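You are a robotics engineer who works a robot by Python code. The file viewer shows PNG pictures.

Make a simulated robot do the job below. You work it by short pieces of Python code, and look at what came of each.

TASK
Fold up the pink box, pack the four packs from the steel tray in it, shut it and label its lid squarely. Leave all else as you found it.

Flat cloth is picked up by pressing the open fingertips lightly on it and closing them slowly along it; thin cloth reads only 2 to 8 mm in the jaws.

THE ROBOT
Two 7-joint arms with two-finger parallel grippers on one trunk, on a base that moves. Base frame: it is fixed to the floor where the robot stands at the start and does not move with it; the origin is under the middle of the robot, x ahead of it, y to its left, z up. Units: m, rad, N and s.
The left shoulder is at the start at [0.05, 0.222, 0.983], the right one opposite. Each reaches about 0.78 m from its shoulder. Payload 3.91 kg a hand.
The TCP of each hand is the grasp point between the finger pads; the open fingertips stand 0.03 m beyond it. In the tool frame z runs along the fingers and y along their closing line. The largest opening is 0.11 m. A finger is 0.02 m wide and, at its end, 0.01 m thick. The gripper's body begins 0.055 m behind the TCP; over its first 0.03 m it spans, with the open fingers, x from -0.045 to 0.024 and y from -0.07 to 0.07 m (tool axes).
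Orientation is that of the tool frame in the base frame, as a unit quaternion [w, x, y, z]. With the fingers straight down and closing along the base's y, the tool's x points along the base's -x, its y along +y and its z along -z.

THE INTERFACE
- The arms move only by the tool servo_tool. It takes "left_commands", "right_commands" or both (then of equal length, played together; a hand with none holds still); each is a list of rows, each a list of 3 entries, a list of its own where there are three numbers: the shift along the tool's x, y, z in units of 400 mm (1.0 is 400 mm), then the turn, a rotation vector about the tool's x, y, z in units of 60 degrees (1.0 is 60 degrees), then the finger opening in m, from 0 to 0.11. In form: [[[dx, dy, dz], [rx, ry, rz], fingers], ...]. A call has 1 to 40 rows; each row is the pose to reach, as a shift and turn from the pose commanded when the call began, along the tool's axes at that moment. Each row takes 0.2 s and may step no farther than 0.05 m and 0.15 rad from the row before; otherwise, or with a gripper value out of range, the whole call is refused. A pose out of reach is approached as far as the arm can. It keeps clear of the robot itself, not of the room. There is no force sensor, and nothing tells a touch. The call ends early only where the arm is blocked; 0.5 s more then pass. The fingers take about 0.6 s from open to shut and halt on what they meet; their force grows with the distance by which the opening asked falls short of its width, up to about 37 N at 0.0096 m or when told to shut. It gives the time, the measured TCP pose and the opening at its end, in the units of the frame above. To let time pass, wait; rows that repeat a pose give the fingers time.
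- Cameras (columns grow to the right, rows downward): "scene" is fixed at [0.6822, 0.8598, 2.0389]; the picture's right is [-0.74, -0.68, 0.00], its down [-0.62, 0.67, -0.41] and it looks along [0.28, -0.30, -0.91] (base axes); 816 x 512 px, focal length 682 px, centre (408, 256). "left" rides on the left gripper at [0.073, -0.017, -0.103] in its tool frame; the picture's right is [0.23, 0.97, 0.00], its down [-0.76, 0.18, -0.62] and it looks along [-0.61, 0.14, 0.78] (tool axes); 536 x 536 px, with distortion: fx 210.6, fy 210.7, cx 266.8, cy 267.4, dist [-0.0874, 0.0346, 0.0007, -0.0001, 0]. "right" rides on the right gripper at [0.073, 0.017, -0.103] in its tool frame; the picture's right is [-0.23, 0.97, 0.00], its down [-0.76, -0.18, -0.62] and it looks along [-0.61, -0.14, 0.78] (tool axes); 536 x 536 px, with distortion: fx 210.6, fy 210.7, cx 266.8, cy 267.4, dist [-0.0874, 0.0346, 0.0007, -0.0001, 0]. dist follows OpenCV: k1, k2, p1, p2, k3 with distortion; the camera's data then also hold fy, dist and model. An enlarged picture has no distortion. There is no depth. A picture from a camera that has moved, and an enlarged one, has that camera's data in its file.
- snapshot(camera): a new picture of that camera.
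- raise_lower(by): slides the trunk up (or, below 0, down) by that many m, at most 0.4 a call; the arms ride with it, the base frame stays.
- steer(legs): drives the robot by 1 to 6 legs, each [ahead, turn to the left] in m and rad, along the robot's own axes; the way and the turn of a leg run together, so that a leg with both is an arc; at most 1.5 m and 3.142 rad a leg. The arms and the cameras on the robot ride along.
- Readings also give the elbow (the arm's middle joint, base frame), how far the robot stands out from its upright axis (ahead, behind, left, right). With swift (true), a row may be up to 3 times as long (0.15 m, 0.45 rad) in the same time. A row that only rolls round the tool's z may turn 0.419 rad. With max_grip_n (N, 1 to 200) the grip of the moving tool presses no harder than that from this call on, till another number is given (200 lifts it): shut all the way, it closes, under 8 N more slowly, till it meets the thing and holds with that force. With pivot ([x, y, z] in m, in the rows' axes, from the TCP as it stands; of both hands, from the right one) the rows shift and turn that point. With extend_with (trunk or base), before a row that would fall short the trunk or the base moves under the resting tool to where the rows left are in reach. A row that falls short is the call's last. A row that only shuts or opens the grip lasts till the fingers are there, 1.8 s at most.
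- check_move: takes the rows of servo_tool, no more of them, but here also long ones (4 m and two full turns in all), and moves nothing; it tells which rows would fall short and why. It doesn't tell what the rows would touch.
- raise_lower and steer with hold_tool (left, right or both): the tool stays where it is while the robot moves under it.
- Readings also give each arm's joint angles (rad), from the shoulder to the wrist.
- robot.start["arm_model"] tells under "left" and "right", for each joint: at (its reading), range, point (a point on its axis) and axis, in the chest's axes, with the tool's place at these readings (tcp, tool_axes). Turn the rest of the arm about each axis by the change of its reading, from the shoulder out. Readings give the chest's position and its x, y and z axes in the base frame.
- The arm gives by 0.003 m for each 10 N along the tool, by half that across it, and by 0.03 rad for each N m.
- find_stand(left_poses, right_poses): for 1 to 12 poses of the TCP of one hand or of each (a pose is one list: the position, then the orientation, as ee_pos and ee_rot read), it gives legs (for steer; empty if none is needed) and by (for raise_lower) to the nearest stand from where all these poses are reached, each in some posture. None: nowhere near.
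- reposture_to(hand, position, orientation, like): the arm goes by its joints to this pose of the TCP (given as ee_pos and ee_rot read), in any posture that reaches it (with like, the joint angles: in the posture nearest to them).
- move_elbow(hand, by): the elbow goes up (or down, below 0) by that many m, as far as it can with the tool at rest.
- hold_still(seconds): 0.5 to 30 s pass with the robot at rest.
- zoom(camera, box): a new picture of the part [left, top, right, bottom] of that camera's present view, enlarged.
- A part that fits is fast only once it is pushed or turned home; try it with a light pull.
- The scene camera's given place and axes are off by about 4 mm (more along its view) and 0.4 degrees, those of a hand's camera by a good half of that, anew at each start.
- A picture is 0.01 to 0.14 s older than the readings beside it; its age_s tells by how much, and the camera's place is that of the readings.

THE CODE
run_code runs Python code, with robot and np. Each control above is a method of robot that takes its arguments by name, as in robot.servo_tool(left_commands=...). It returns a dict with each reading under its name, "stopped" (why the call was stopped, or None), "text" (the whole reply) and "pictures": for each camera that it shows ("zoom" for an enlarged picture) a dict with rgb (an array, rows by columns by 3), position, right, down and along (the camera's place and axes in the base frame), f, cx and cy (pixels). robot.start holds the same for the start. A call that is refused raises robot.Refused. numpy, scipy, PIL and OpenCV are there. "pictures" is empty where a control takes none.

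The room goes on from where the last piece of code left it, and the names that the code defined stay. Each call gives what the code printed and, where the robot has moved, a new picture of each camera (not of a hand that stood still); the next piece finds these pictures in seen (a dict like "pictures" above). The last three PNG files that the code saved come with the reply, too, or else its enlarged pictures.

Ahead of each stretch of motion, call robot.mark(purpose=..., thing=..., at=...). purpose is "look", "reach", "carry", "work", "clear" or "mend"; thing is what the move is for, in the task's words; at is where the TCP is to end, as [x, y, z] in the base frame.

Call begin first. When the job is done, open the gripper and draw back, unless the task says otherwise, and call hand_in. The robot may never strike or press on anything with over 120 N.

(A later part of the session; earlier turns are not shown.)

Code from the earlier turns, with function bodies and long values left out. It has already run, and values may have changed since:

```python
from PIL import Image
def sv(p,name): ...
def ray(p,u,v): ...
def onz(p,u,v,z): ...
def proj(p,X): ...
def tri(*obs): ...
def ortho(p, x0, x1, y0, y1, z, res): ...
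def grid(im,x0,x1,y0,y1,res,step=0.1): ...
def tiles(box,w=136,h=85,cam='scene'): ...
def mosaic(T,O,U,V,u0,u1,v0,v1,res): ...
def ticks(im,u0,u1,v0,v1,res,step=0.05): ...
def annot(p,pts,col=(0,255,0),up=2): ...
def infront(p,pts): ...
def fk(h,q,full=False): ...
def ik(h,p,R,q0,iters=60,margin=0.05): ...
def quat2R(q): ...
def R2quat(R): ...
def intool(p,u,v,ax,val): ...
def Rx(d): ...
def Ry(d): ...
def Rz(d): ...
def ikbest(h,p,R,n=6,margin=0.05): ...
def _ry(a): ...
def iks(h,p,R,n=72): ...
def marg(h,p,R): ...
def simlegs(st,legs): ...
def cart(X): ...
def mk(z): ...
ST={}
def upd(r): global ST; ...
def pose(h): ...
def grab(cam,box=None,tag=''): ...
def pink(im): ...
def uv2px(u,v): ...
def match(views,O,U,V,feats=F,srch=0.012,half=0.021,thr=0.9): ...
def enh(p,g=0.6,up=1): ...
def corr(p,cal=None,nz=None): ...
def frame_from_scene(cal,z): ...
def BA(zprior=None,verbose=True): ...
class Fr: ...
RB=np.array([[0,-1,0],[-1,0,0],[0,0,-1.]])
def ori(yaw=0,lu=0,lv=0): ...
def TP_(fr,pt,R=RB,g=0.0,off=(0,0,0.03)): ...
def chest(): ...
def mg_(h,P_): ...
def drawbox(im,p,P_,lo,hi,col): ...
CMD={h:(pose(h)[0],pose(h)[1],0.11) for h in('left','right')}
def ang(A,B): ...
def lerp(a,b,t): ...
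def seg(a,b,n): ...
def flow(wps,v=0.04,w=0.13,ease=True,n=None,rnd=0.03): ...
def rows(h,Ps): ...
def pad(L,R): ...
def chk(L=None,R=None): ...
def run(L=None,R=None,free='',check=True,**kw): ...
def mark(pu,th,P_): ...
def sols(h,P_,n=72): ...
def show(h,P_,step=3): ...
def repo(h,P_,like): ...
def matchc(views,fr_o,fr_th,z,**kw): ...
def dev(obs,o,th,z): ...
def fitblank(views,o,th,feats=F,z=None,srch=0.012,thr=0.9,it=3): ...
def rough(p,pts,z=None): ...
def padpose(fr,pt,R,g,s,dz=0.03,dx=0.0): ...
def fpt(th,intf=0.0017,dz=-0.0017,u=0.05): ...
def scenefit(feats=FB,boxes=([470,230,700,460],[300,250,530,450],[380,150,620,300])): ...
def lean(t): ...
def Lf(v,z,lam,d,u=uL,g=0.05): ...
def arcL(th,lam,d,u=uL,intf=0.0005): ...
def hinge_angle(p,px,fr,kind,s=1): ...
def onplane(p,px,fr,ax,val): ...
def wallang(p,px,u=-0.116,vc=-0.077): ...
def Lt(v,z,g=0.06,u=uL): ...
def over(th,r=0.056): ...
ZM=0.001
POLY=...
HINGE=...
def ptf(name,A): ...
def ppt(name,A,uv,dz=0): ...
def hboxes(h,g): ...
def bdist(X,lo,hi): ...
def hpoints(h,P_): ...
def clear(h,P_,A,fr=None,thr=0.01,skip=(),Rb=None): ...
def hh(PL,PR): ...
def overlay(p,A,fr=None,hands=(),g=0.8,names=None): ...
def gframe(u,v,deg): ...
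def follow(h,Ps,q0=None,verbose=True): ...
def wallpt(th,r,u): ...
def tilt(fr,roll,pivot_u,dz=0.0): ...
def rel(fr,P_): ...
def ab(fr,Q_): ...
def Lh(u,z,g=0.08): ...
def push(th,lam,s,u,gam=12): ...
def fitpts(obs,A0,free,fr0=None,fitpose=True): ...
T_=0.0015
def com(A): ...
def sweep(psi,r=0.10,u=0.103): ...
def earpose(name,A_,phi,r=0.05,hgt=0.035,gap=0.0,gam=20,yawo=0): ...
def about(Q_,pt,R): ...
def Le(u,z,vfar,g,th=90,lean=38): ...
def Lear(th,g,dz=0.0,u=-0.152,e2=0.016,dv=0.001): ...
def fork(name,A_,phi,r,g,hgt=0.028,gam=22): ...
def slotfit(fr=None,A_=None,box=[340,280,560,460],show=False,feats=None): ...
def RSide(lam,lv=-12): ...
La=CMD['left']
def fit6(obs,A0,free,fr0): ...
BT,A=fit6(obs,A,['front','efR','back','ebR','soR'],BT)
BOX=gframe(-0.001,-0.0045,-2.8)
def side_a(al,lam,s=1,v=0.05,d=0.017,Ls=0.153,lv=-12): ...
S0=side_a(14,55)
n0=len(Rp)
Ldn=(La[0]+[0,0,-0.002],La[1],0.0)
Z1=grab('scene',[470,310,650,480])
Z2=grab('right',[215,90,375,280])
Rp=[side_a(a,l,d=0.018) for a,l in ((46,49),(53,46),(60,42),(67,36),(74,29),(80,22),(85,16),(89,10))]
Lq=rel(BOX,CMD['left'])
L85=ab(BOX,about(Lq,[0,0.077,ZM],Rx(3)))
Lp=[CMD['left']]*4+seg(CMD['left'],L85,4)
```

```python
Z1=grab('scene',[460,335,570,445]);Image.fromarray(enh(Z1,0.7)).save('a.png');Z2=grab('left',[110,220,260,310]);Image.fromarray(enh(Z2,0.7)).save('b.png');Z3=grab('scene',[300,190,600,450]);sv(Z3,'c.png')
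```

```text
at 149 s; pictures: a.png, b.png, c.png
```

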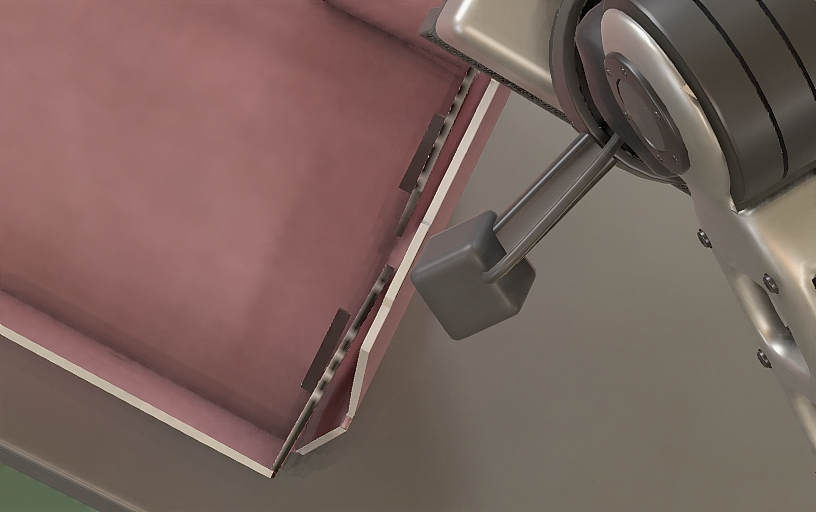

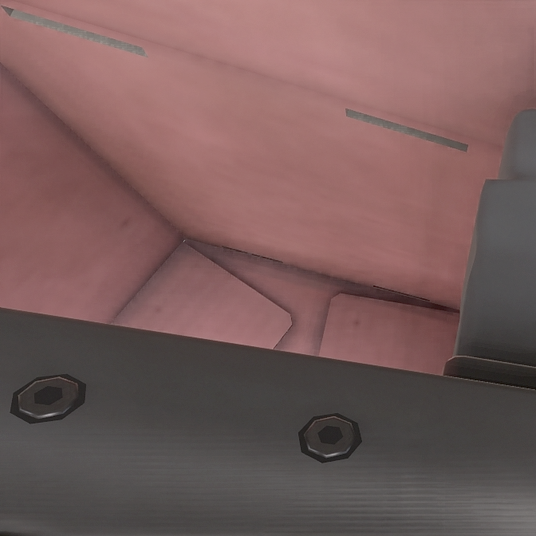

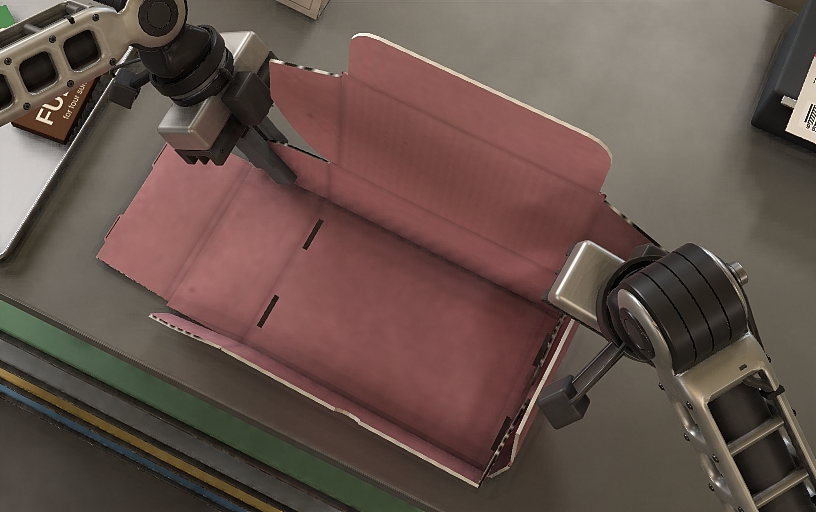

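```python
obs=[('base',(-.1125,.0405),T_,Z3,(313,234)),('base',(-.1125,-.0405),T_,Z3,(268,311)),('base',(.11,-.0565),T_,Z1,(300,385)),('base',(.11,-.0245),T_,Z1,(339,309)),('base',(.11,.0245),T_,Z1,(399,187)),('base',(.11,.0565),T_,Z1,(436,114)),
('front',(.116,-.1505),0,Z1,(273,474)),('front',(-.116,-.1505),0,Z3,(219,347)),('efR',(.1885,-.1322),0,Z1,(391,268)),('efR',(.1885,-.084),0,Z2,(291,316)),('ebR',(.1885,.084),0,Z2,(331,298)),('ebR',(.1885,.1322),0,Z1,(400,234)),
('soR',(.193,-.078),0,Z1,(344,431)),('siR',(.1995,-.0742),0,Z1,(352,416)),('siR',(.271,-.0712),0,Z1,(366,349)),('back',(-.116,.15),0,Z3,(330,162)),('lid',(.108,.2995),0,Z3,(604,195)),('lid',(-.108,.2995),0,Z3,(343,73))]
BT,A=fit6(obs,dict(A,soR=80,spR=10,siR=10,front=70,ebR=85,efR=85),['front','efR','back','ebR','soR','spR','siR','lid'],BOX)
```

```text
res [ 0.2  0.1  0.7  0.6  0.5  0.6  1.2  2.2  2.6  0.8  1.9 16.1  0.6  0.3
  1.   0.5  0.6  0.9]
GOAL [-1.1 -2.4  3.3] yaw -2.7 roll 2.4 pitch -0.0 {'front': 71.6, 'efR': 86.3, 'back': 85.7, 'ebR': 85.0, 'soR': 81.0, 'spR': 7.2, 'siR': 5.5, 'lid': -1.5}
at 149 s; pictures: none, as the robot has not moved
```

```python
BOX=gframe(0.0,-0.0025,-2.7)
def side_b(f,g,s=1,v=0.05,r=0.052,lam=0,lv=-10):
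    t=np.radians(f);c=np.array([0.119,0.0755])+0.0065*np.array([-np.sin(t/2),np.cos(t/2)])+r*np.array([-np.sin(t),np.cos(t)])+0.0015*np.array([np.cos(t),np.sin(t)])
    return TP_(BOX,[s*c[0],v,c[1]],Ry(s*lam)@Rx(-lv)@RB,g,off=(0.008,s*(g/2+0.0105),0.03))
fs=[(10,0,7),(20,0,4),(30,0.008,2),(40,0.018,0),(50,0.028,0),(60,0.038,0),(70,0.047,0),(78,0.054,0),(85,0.056,0)]
Rp=[side_b(f,g,lam=l,v=0.042) for f,g,l in fs]
A2=dict(A,soR=90,ebR=90,efR=90)
print([clear('right',p,dict(A2,spR=f[0]/2,siR=f[0]/2),thr=0.004,skip=('siR',)) for p,f in zip(Rp,fs)])
mark('work','pink box right inner wall',Rp[-1])
r=run(None,Rp)
Z1=grab('scene',[440,320,570,450]);Image.fromarray(enh(Z1,0.7)).save('a.png');Z2=grab('left',[110,220,260,310]);Image.fromarray(enh(Z2,0.7)).save('b.png')
```

```text
[[], [], [], [], [], [], [], [], []]
check: 9 rows; every row is in reach
t 151.7 stopped None ["right joints allow a turn about the tool's z of: [1.92, -4.189]"]
left tip [-154.9   77.    15.3] err [0.9 1.8 6.6] [ 8.  4. -3.] g 0.0021 q [ 1.47  0.68 -1.7   1.17  2.24 -1.18 -1.27]
right tip [100.   48.6  91.3] err [-1.1 -1.4  3.5] [ 2. 12. -3.] g 0.056 q [ 1.4   0.5  -1.22  1.67  1.28 -1.76  1.14]
at 152 s; pictures: scene, right, a.png, b.png
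```

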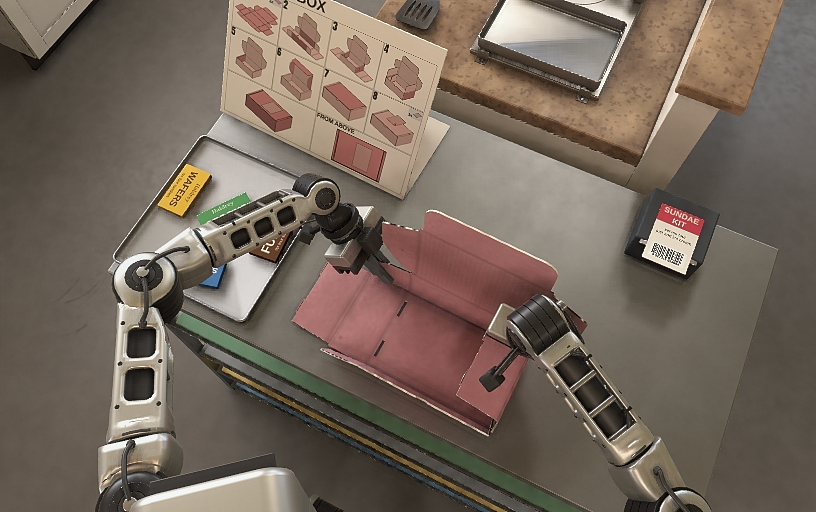

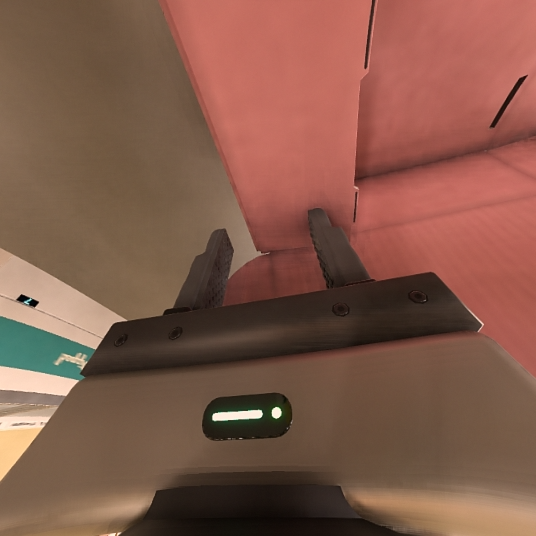

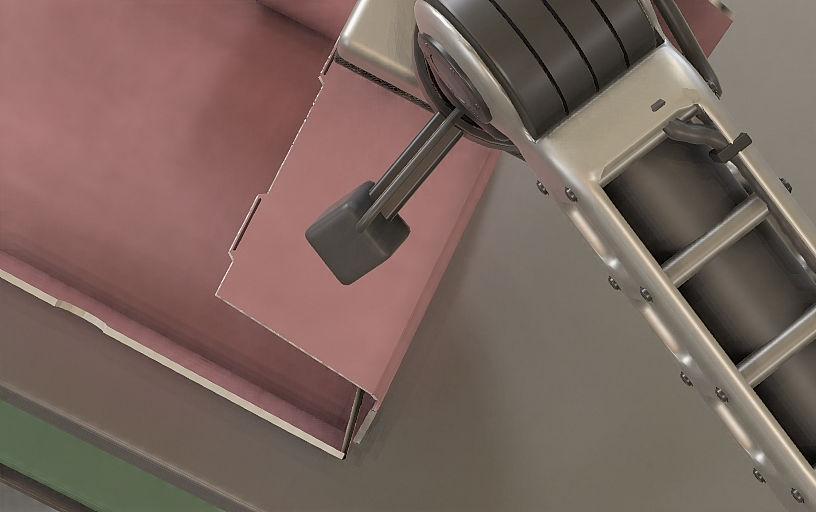

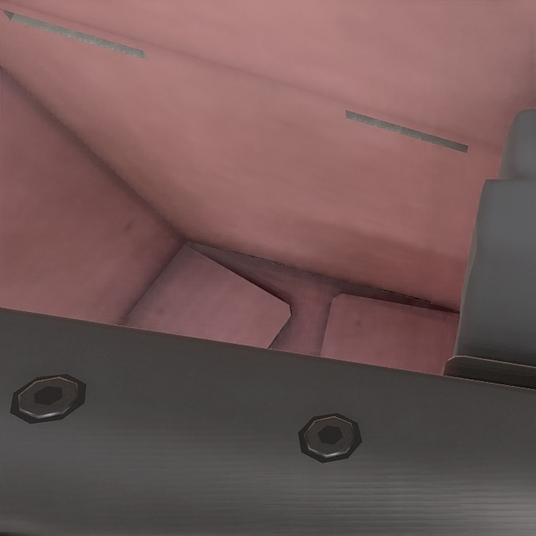

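```python
import inspect
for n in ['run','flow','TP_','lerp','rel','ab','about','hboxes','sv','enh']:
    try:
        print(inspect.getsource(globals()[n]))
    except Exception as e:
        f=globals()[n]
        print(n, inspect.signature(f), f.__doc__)
print(HINGE);print(POLY)
pl=grab('left');pr=grab('right');ps=grab('scene')
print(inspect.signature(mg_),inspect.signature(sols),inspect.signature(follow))
Image.fromarray(enh(pl,0.8)).resize((1072,1072),Image.LANCZOS).save('l.png')
Image.fromarray(enh(pr,0.8)).resize((1072,1072),Image.LANCZOS).save('r.png')
c=proj(corr(ps),BOX.w([0,0,0.03]));print(c)
pz=grab('scene',[int(c[0][0] if np.ndim(c)>1 else c[0])-170,int(c[0][1] if np.ndim(c)>1 else c[1])-120,int(c[0][0] if np.ndim(c)>1 else c[0])+170,int(c[0][1] if np.ndim(c)>1 else c[1])+120])
Image.fromarray(enh(pz,0.8)).save('s.png')
```

```text
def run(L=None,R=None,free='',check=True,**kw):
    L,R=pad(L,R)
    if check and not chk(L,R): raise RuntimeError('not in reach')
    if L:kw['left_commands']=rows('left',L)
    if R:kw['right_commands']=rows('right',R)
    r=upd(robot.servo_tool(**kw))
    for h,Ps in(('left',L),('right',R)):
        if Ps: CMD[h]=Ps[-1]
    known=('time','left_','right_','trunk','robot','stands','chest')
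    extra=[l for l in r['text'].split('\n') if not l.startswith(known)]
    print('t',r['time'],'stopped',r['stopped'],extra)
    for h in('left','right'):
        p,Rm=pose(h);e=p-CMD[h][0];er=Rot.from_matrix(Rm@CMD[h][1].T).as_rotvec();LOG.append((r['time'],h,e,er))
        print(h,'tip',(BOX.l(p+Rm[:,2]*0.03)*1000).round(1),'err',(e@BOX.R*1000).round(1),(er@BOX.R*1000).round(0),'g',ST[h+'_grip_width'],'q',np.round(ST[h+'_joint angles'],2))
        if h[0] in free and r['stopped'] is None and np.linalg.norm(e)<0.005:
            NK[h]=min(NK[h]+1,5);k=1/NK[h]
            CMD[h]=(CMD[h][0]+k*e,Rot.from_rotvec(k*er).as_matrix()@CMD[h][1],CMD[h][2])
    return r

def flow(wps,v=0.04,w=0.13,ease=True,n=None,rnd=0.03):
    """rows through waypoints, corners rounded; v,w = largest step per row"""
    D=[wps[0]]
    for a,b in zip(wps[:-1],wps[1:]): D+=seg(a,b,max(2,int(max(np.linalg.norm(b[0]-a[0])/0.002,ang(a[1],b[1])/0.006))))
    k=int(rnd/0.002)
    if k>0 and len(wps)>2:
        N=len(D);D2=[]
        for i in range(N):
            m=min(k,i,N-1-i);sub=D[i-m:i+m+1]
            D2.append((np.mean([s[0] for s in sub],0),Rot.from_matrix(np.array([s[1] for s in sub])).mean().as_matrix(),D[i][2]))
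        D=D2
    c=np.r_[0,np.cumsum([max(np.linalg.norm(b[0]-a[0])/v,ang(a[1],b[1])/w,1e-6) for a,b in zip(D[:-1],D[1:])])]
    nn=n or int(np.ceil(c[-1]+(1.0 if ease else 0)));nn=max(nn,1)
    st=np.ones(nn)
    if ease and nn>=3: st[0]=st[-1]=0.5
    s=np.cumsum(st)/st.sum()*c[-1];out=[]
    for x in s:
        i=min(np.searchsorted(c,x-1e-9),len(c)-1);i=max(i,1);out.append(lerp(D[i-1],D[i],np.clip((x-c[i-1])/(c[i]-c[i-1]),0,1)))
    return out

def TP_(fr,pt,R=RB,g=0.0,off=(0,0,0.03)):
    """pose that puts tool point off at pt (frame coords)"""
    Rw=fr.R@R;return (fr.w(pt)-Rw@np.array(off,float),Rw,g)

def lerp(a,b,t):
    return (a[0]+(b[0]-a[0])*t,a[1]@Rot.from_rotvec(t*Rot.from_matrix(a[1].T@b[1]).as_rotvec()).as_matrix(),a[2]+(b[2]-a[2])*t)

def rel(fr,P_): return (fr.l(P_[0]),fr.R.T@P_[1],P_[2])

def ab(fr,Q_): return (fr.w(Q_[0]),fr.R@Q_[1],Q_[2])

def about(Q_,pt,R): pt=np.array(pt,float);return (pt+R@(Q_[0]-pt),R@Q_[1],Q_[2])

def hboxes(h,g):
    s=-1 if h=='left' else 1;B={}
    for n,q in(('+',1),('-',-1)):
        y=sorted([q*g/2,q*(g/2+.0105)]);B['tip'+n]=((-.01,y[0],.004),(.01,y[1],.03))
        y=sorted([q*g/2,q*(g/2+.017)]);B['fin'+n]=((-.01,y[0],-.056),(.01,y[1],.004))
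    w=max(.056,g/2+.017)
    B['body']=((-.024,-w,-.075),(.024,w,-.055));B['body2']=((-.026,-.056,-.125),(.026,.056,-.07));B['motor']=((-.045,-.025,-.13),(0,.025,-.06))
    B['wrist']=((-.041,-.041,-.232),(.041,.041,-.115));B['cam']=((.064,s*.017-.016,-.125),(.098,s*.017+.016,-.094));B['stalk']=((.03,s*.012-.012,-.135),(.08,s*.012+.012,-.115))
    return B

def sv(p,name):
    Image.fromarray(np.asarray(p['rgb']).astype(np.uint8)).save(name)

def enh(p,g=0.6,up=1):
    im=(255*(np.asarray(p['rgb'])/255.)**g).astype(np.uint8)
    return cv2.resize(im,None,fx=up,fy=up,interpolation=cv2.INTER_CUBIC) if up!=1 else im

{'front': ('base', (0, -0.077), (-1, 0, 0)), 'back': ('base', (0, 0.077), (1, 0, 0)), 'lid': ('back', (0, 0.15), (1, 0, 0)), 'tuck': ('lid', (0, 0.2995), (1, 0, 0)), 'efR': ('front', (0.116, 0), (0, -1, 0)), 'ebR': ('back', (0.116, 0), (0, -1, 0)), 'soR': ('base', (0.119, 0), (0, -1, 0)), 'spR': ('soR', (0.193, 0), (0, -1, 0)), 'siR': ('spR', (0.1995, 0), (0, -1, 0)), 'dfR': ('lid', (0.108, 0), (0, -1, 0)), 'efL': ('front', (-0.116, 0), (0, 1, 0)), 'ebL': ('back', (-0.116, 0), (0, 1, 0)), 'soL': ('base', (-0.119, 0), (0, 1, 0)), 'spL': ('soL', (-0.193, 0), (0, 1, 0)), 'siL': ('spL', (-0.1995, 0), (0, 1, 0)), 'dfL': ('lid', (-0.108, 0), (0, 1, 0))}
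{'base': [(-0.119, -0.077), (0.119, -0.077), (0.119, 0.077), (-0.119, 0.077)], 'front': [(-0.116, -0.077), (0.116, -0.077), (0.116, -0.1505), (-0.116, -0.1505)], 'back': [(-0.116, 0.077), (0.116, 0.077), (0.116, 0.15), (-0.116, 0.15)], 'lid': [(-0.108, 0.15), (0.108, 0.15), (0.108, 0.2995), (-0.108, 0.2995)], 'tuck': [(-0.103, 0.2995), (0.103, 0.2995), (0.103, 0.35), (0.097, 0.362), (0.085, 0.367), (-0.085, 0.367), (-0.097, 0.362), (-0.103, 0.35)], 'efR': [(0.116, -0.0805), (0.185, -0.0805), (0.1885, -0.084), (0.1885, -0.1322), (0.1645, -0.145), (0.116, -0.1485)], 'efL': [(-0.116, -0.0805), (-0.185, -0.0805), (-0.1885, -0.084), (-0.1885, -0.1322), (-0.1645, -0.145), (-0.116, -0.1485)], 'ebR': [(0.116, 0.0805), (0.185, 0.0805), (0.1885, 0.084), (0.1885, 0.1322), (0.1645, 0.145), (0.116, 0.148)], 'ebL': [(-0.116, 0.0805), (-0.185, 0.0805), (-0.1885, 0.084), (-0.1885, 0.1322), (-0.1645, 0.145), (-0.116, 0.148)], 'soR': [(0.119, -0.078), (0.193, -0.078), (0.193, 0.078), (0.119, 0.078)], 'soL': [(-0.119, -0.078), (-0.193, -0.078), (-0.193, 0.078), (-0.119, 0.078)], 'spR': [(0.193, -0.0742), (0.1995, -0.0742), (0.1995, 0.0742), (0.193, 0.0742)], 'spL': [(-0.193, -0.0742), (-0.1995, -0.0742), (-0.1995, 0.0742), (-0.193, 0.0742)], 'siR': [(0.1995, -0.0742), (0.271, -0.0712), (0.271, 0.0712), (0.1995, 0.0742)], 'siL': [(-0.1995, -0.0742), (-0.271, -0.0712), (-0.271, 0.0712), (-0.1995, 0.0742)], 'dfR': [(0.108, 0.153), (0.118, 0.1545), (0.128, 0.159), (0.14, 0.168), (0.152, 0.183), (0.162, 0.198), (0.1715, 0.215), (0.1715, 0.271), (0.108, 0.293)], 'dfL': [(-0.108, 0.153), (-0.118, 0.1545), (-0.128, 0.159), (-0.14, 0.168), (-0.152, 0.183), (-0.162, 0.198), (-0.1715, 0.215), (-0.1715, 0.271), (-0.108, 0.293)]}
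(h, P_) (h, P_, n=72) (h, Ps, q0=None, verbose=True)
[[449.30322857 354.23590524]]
at 152 s; pictures: l.png, r.png, s.png
```

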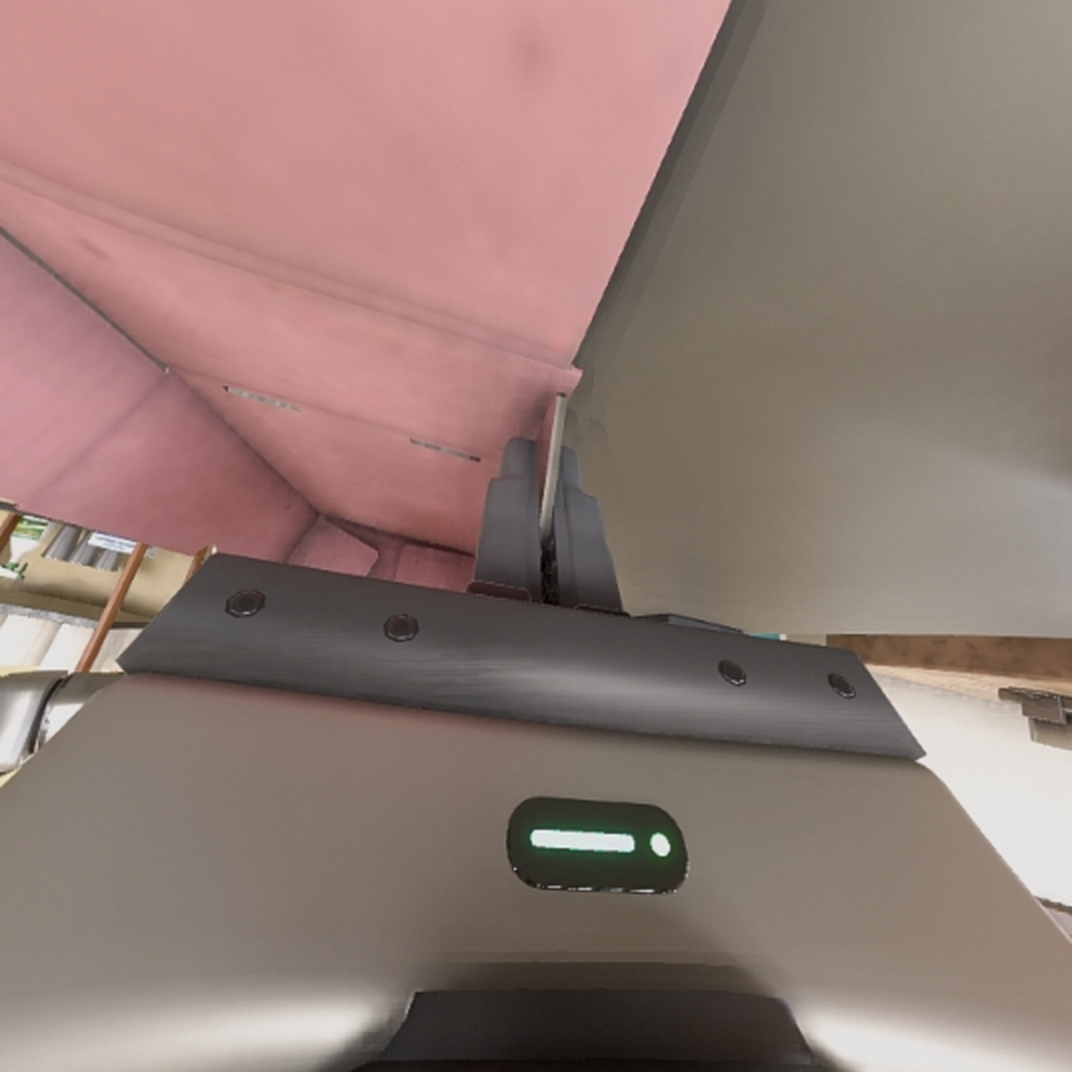

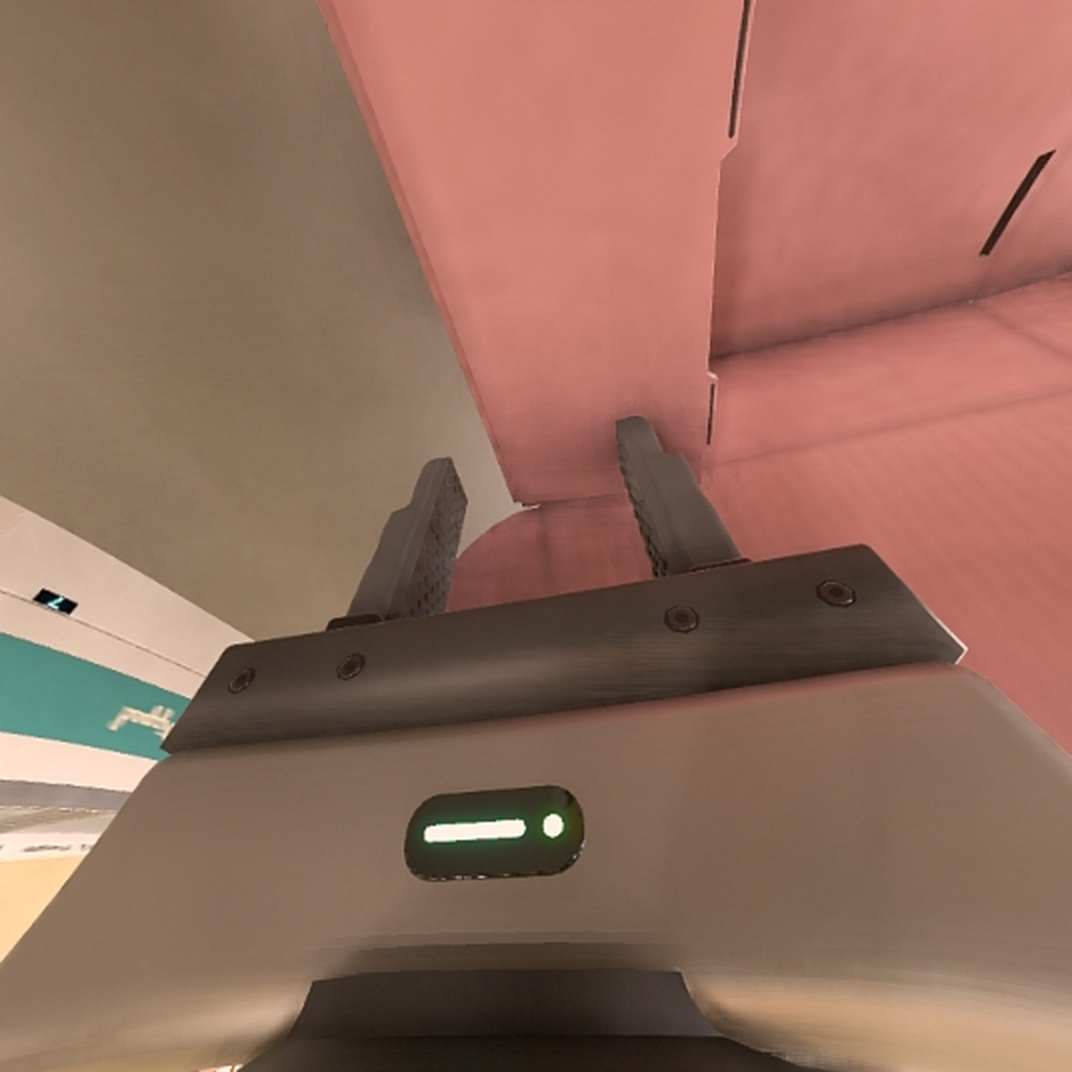

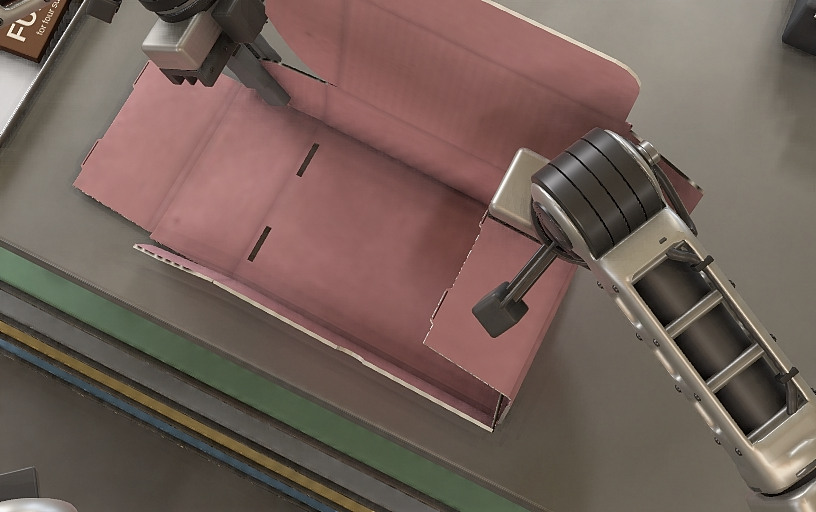

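```python
A.update(soR=90,spR=42,siR=42)
z1=grab('left',[130,240,250,310]);z2=grab('scene',[455,375,510,425]);z3=grab('right',[150,0,450,280])
Image.fromarray(overlay(z1,A,g=0.6)).save('a.png');Image.fromarray(enh(z2,0.7)).save('b.png');Image.fromarray(overlay(pz,A)).save('c.png')
print(z1['rgb'].shape,z2['rgb'].shape)
```

```text
(536, 536, 3) (512, 816, 3)
at 152 s; pictures: a.png, b.png, c.png
```

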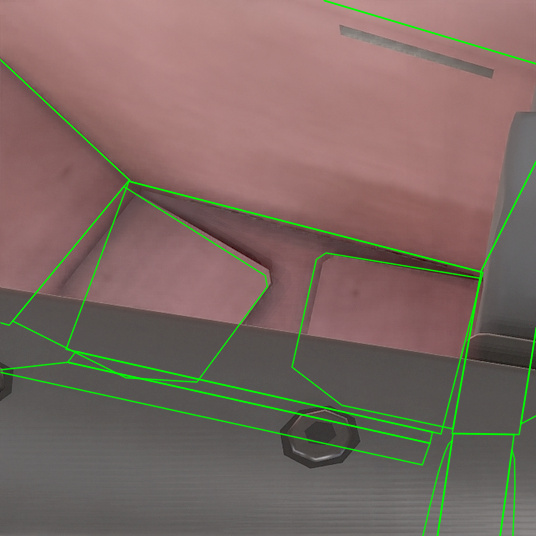

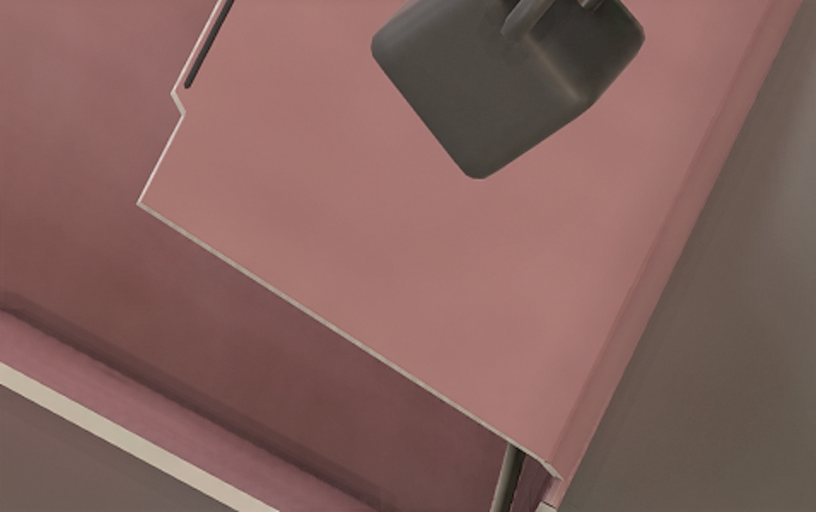

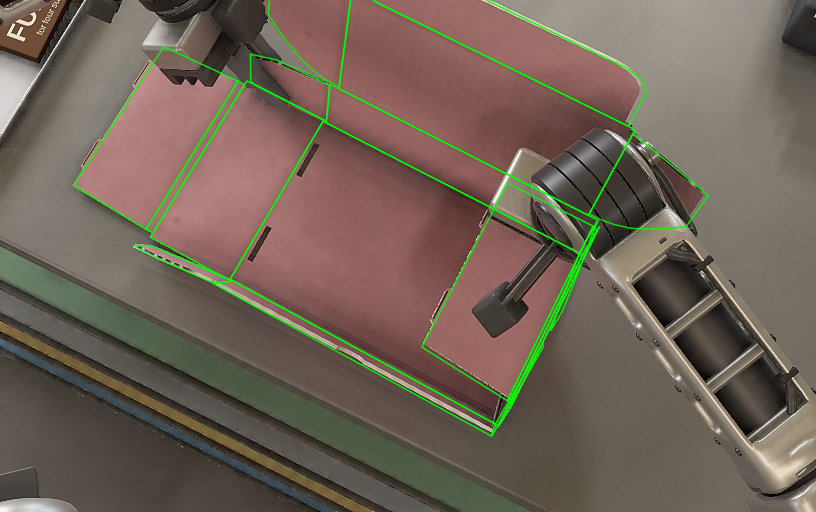

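```python
def side_c(f,r,uo=0.1235,s=1,v=0.042,lv=-10,fr=None):
    """inner pad's lower edge on the inner wall at fold f; outer pad at uo"""
    t=np.radians(f);c=np.array([0.119,0.0755])+0.0065*np.array([-np.sin(t/2),np.cos(t/2)])+r*np.array([-np.sin(t),np.cos(t)])+0.0015*np.array([np.cos(t),np.sin(t)])
    g=max(uo-c[0],0)
    return TP_(fr or BOX,[s*c[0],v,c[1]],Rx(-lv)@RB,g,off=(0.008,s*(g/2),0.03))
print(rel(BOX,CMD['right']))
for f in (90,100,115,135,160,180):
    P_=side_c(f,0.044,0.126);print(f,BOX.l(P_[0]+P_[1][:,2]*0.03).round(4),round(P_[2],4))
R=[side_c(f,0.044,0.126) for f in (92,100,108,115,115)]
R=[(p,Rm,0.056) for p,Rm,g in R]
for P_ in R: print(BOX.l(P_[0]+P_[1][:,2]*0.03).round(4),clear('right',P_,A,thr=0.008,skip=('siR','spR')))
```

```text
(array([0.10143727, 0.04466902, 0.11725211]), array([[-6.16737742e-18, -1.00000000e+00,  3.36866034e-18],
       [-9.84807753e-01,  6.72781540e-18,  1.73648178e-01],
       [-1.73648178e-01,  0.00000000e+00, -9.84807753e-01]]), 0.056)
90 [0.0982 0.0499 0.083 ] 0.0556
100 [0.0982 0.0499 0.0749] 0.0556
115 [0.0995 0.0499 0.0631] 0.053
135 [0.1034 0.0499 0.0493] 0.0452
160 [0.1111 0.0499 0.0372] 0.0299
180 [0.1185 0.0499 0.0329] 0.015
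[0.0981 0.0499 0.0814] ['soR/tip-:7']
[0.0982 0.0499 0.0749] ['ebR/tip-:5', 'soR/tip-:6']
[0.0987 0.0499 0.0685] ['ebR/tip-:5', 'soR/tip-:6']
[0.0995 0.0499 0.0631] ['ebR/tip-:6', 'soR/tip-:7']
[0.0995 0.0499 0.0631] ['ebR/tip-:6', 'soR/tip-:7']
at 152 s; pictures: none, as the robot has not moved
```

```python
R=[side_c(f,0.044,0.126) for f in (92,101,109,115)]
R=[(p,Rm,0.056) for p,Rm,g in R]
mark('work','right side wall of the pink box',R[-1]);r=run(R=R,free='')
A.update(soR=90,spR=57,siR=57)
z1=grab('left',[130,240,250,310]);pz=grab('scene',[360,290,540,430]);pr=grab('right')
Image.fromarray(overlay(z1,A,g=0.6)).save('a.png');Image.fromarray(enh(pr,0.8,2)).save('b.png');Image.fromarray(enh(pz,0.7)).save('c.png')
```

```text
check: 4 rows; every row is in reach
t 152.8 stopped None ["right joints allow a turn about the tool's z of: [1.92, -4.189]"]
left tip [-154.9   76.6   15.4] err [1.1 1.2 6.8] [11. 10.  4.] g 0.0021 q [ 1.47  0.68 -1.7   1.17  2.24 -1.18 -1.26]
right tip [96.6 49.3 81.2] err [-1.8 -1.1 17.9] [17. 39. -2.] g 0.0561 q [ 1.36  0.51 -1.22  1.68  1.25 -1.73  1.14]
at 153 s; pictures: scene, right, a.png, b.png, c.png
```

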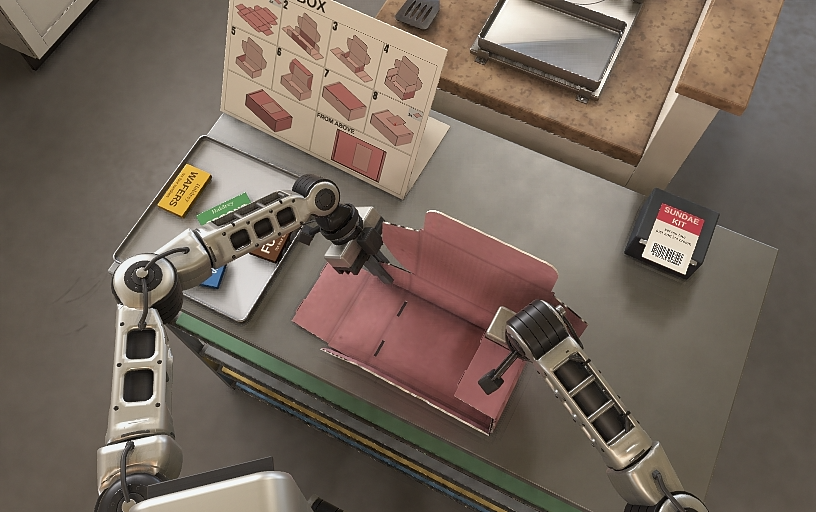

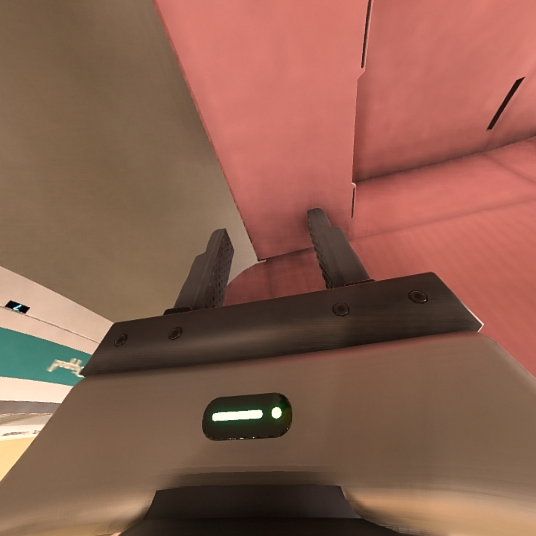

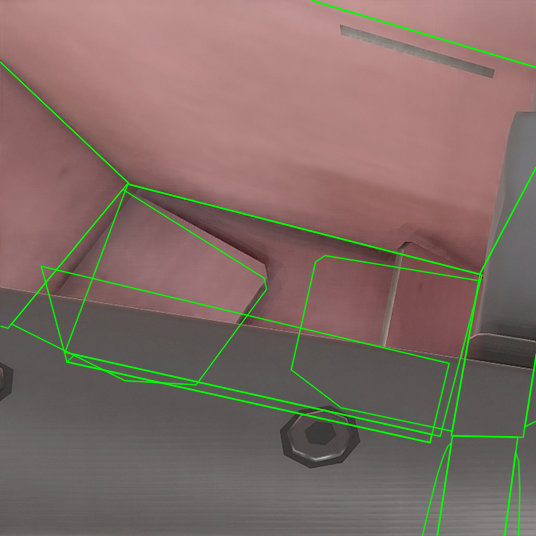

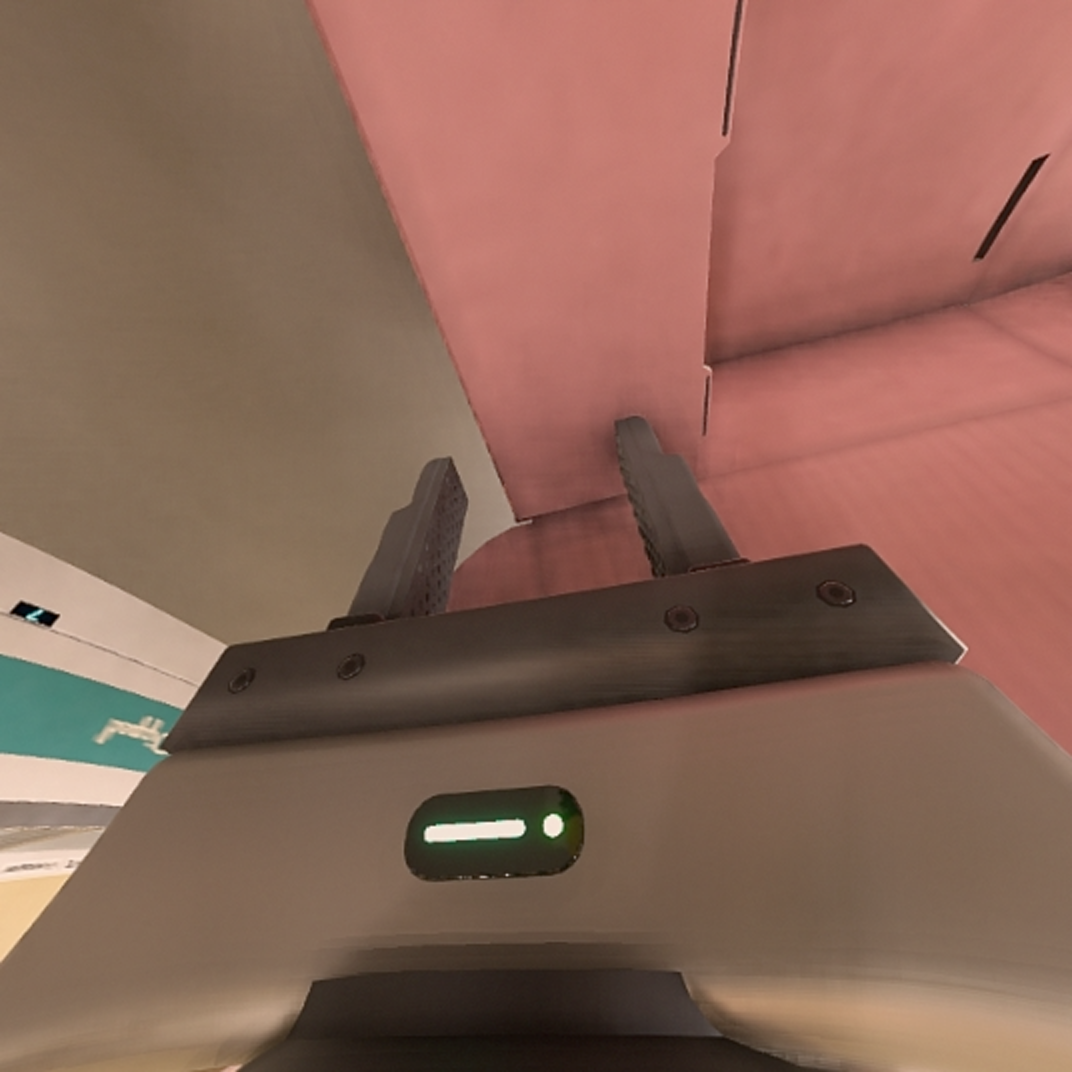

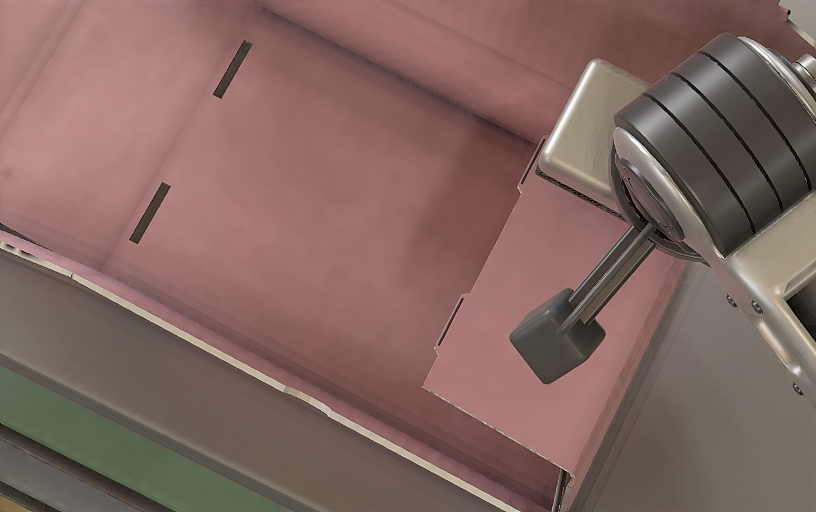

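```python
z1=grab('left',[170,255,250,315]);z2=grab('right',[215,215,300,300]);z3=grab('scene',[462,380,512,436])
Image.fromarray(enh(z1,0.5,2)).save('a.png');Image.fromarray(enh(z2,0.6,2)).save('b.png');Image.fromarray(enh(z3,0.6)).save('c.png')
```

```text
at 153 s; pictures: a.png, b.png, c.png
```

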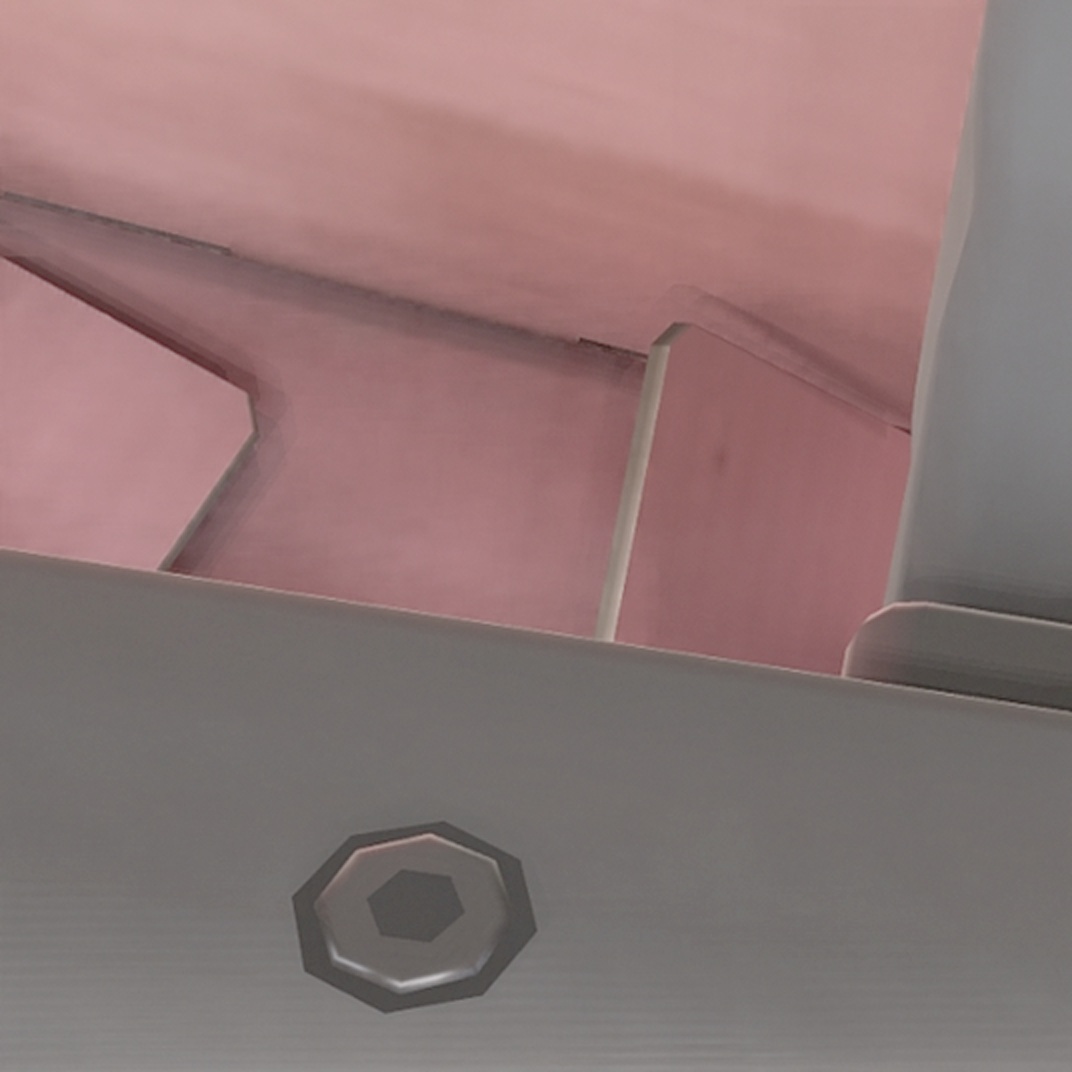

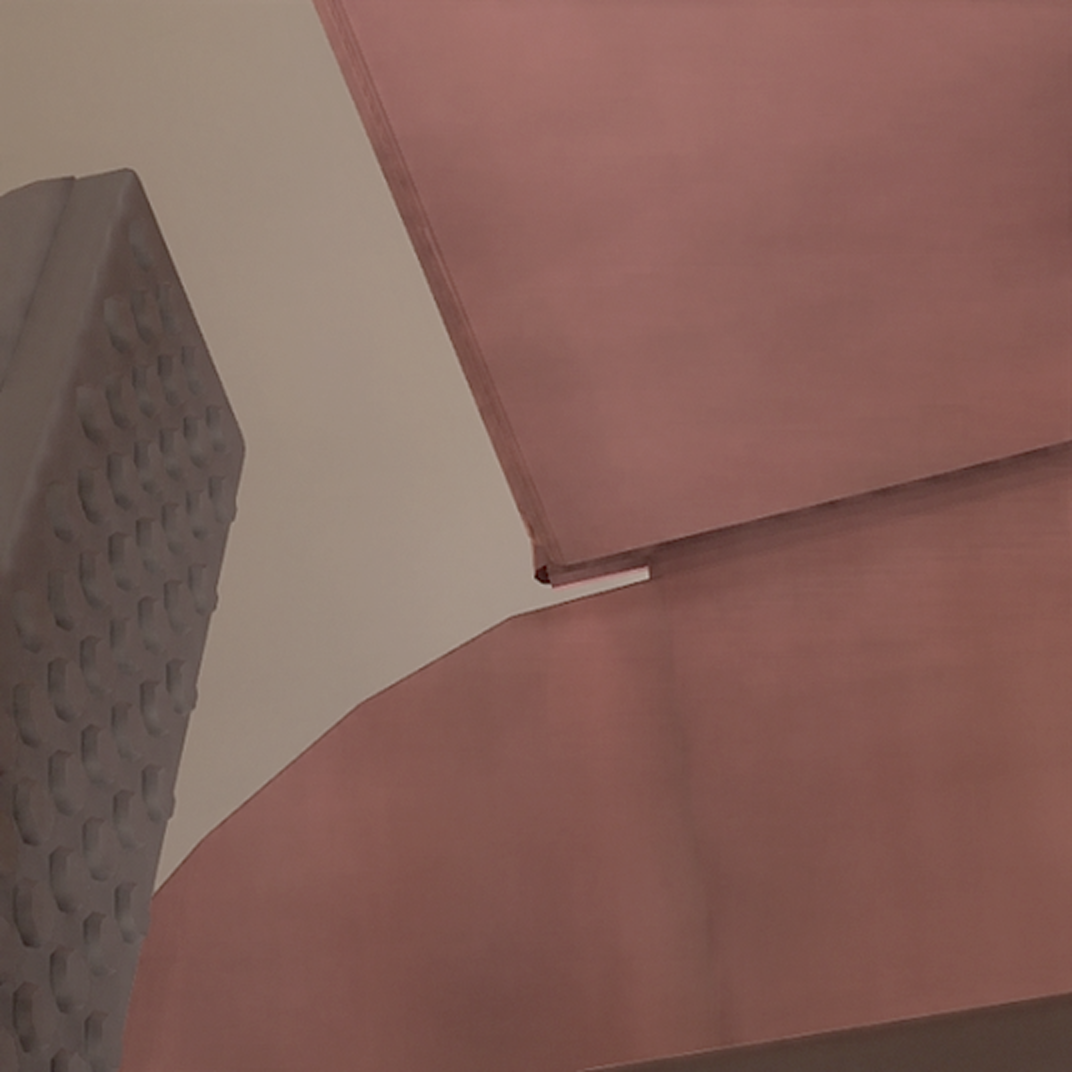

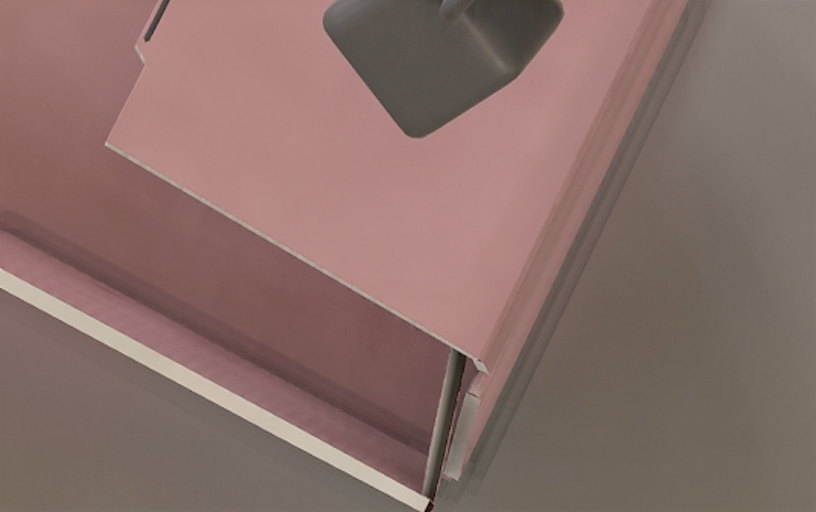

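```python
obs=[('siR',(0.271,-0.0712),0,z3,(107,146)),('siR',(0.1995,-0.0742),0,z3,(477,359)),('soR',(0.193,-0.078),0,z3,(474,395)),('soR',(0.119,-0.078),0,z3,(452,478)),
('front',(0.116,-0.1505),0,z3,(428,504)),
('siR',(0.1995,0.0742),-T_,z2,(566/2,564/2)),('back',(0.108,0.15),0,z2,(648/2,572/2)),('back',(0.116,0.15),0,z2,(553/2,581/2)),
('ebR',(0.185,0.0805),0,z1,(682/2,323/2)),('ebR',(0.1885,0.084),0,z1,(658/2,346/2)),('efR',(0.185,-0.0805),T_,z1,(248/2,392/2)),('efR',(0.1885,-0.084),T_,z1,(253/2,432/2)),
('base',(0.1125,-0.0245),T_,z1,(230/2,250/2)),('base',(0.1125,0.0245),T_,z1,(580/2,341/2)),
('base',(-0.1125,0.0565),T_,pz,(247,42)),('base',(-0.1125,0.0245),T_,pz,(218,96)),('base',(-0.1125,-0.0245),T_,pz,(166,184)),('base',(-0.1125,-0.0565),T_,pz,(134,241)),
('siR',(0.274,-0.056),0,pz,(434,348))]
A.update(spR=45,siR=45,ebR=125)
f_,A_=fit6(obs,A,['front','back','efR','ebR','soR','spR','siR'],BOX)
for n,uv in (('efR',(0.1645,-0.145)),('efR',(0.1885,-0.1322)),('ebR',(0.1645,0.145)),('siR',(0.1995,0)),('siR',(0.271,0)),('soR',(0.193,0))): print(n,uv,(ppt(n,A_,uv)*1000).round(1))
Image.fromarray(overlay(z3,A_,f_,g=0.6)).save('a.png');Image.fromarray(overlay(z1,A_,f_,g=0.6)).save('b.png');Image.fromarray(overlay(grab('right'),A_,f_,g=0.6)).resize((1072,1072)).save('c.png')
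```

```text
res [1.2 0.6 0.3 0.7 1.2 2.4 1.1 1.  0.5 1.  0.3 0.6 0.9 2.  1.  0.6 0.7 0.1
 0.8]
GOAL [-0.2 -0.8 -0.4] yaw -2.2 roll 0.1 pitch 0.4 {'front': 73.6, 'back': 85.6, 'efR': 100.3, 'ebR': 149.5, 'soR': 93.7, 'spR': 15.1, 'siR': 66.5}
efR (0.1645, -0.145) [107.3 -50.4  79.7]
efR (0.1885, -0.1322) [103.  -24.1  74.1]
ebR (0.1645, 0.145) [74.2 57.6 70.7]
siR (0.1995, 0) [112.1   0.   81. ]
siR (0.271, 0) [40.8  0.  86.8]
soR (0.193, 0) [114.2   0.   74.8]
at 153 s; pictures: a.png, b.png, c.png
```

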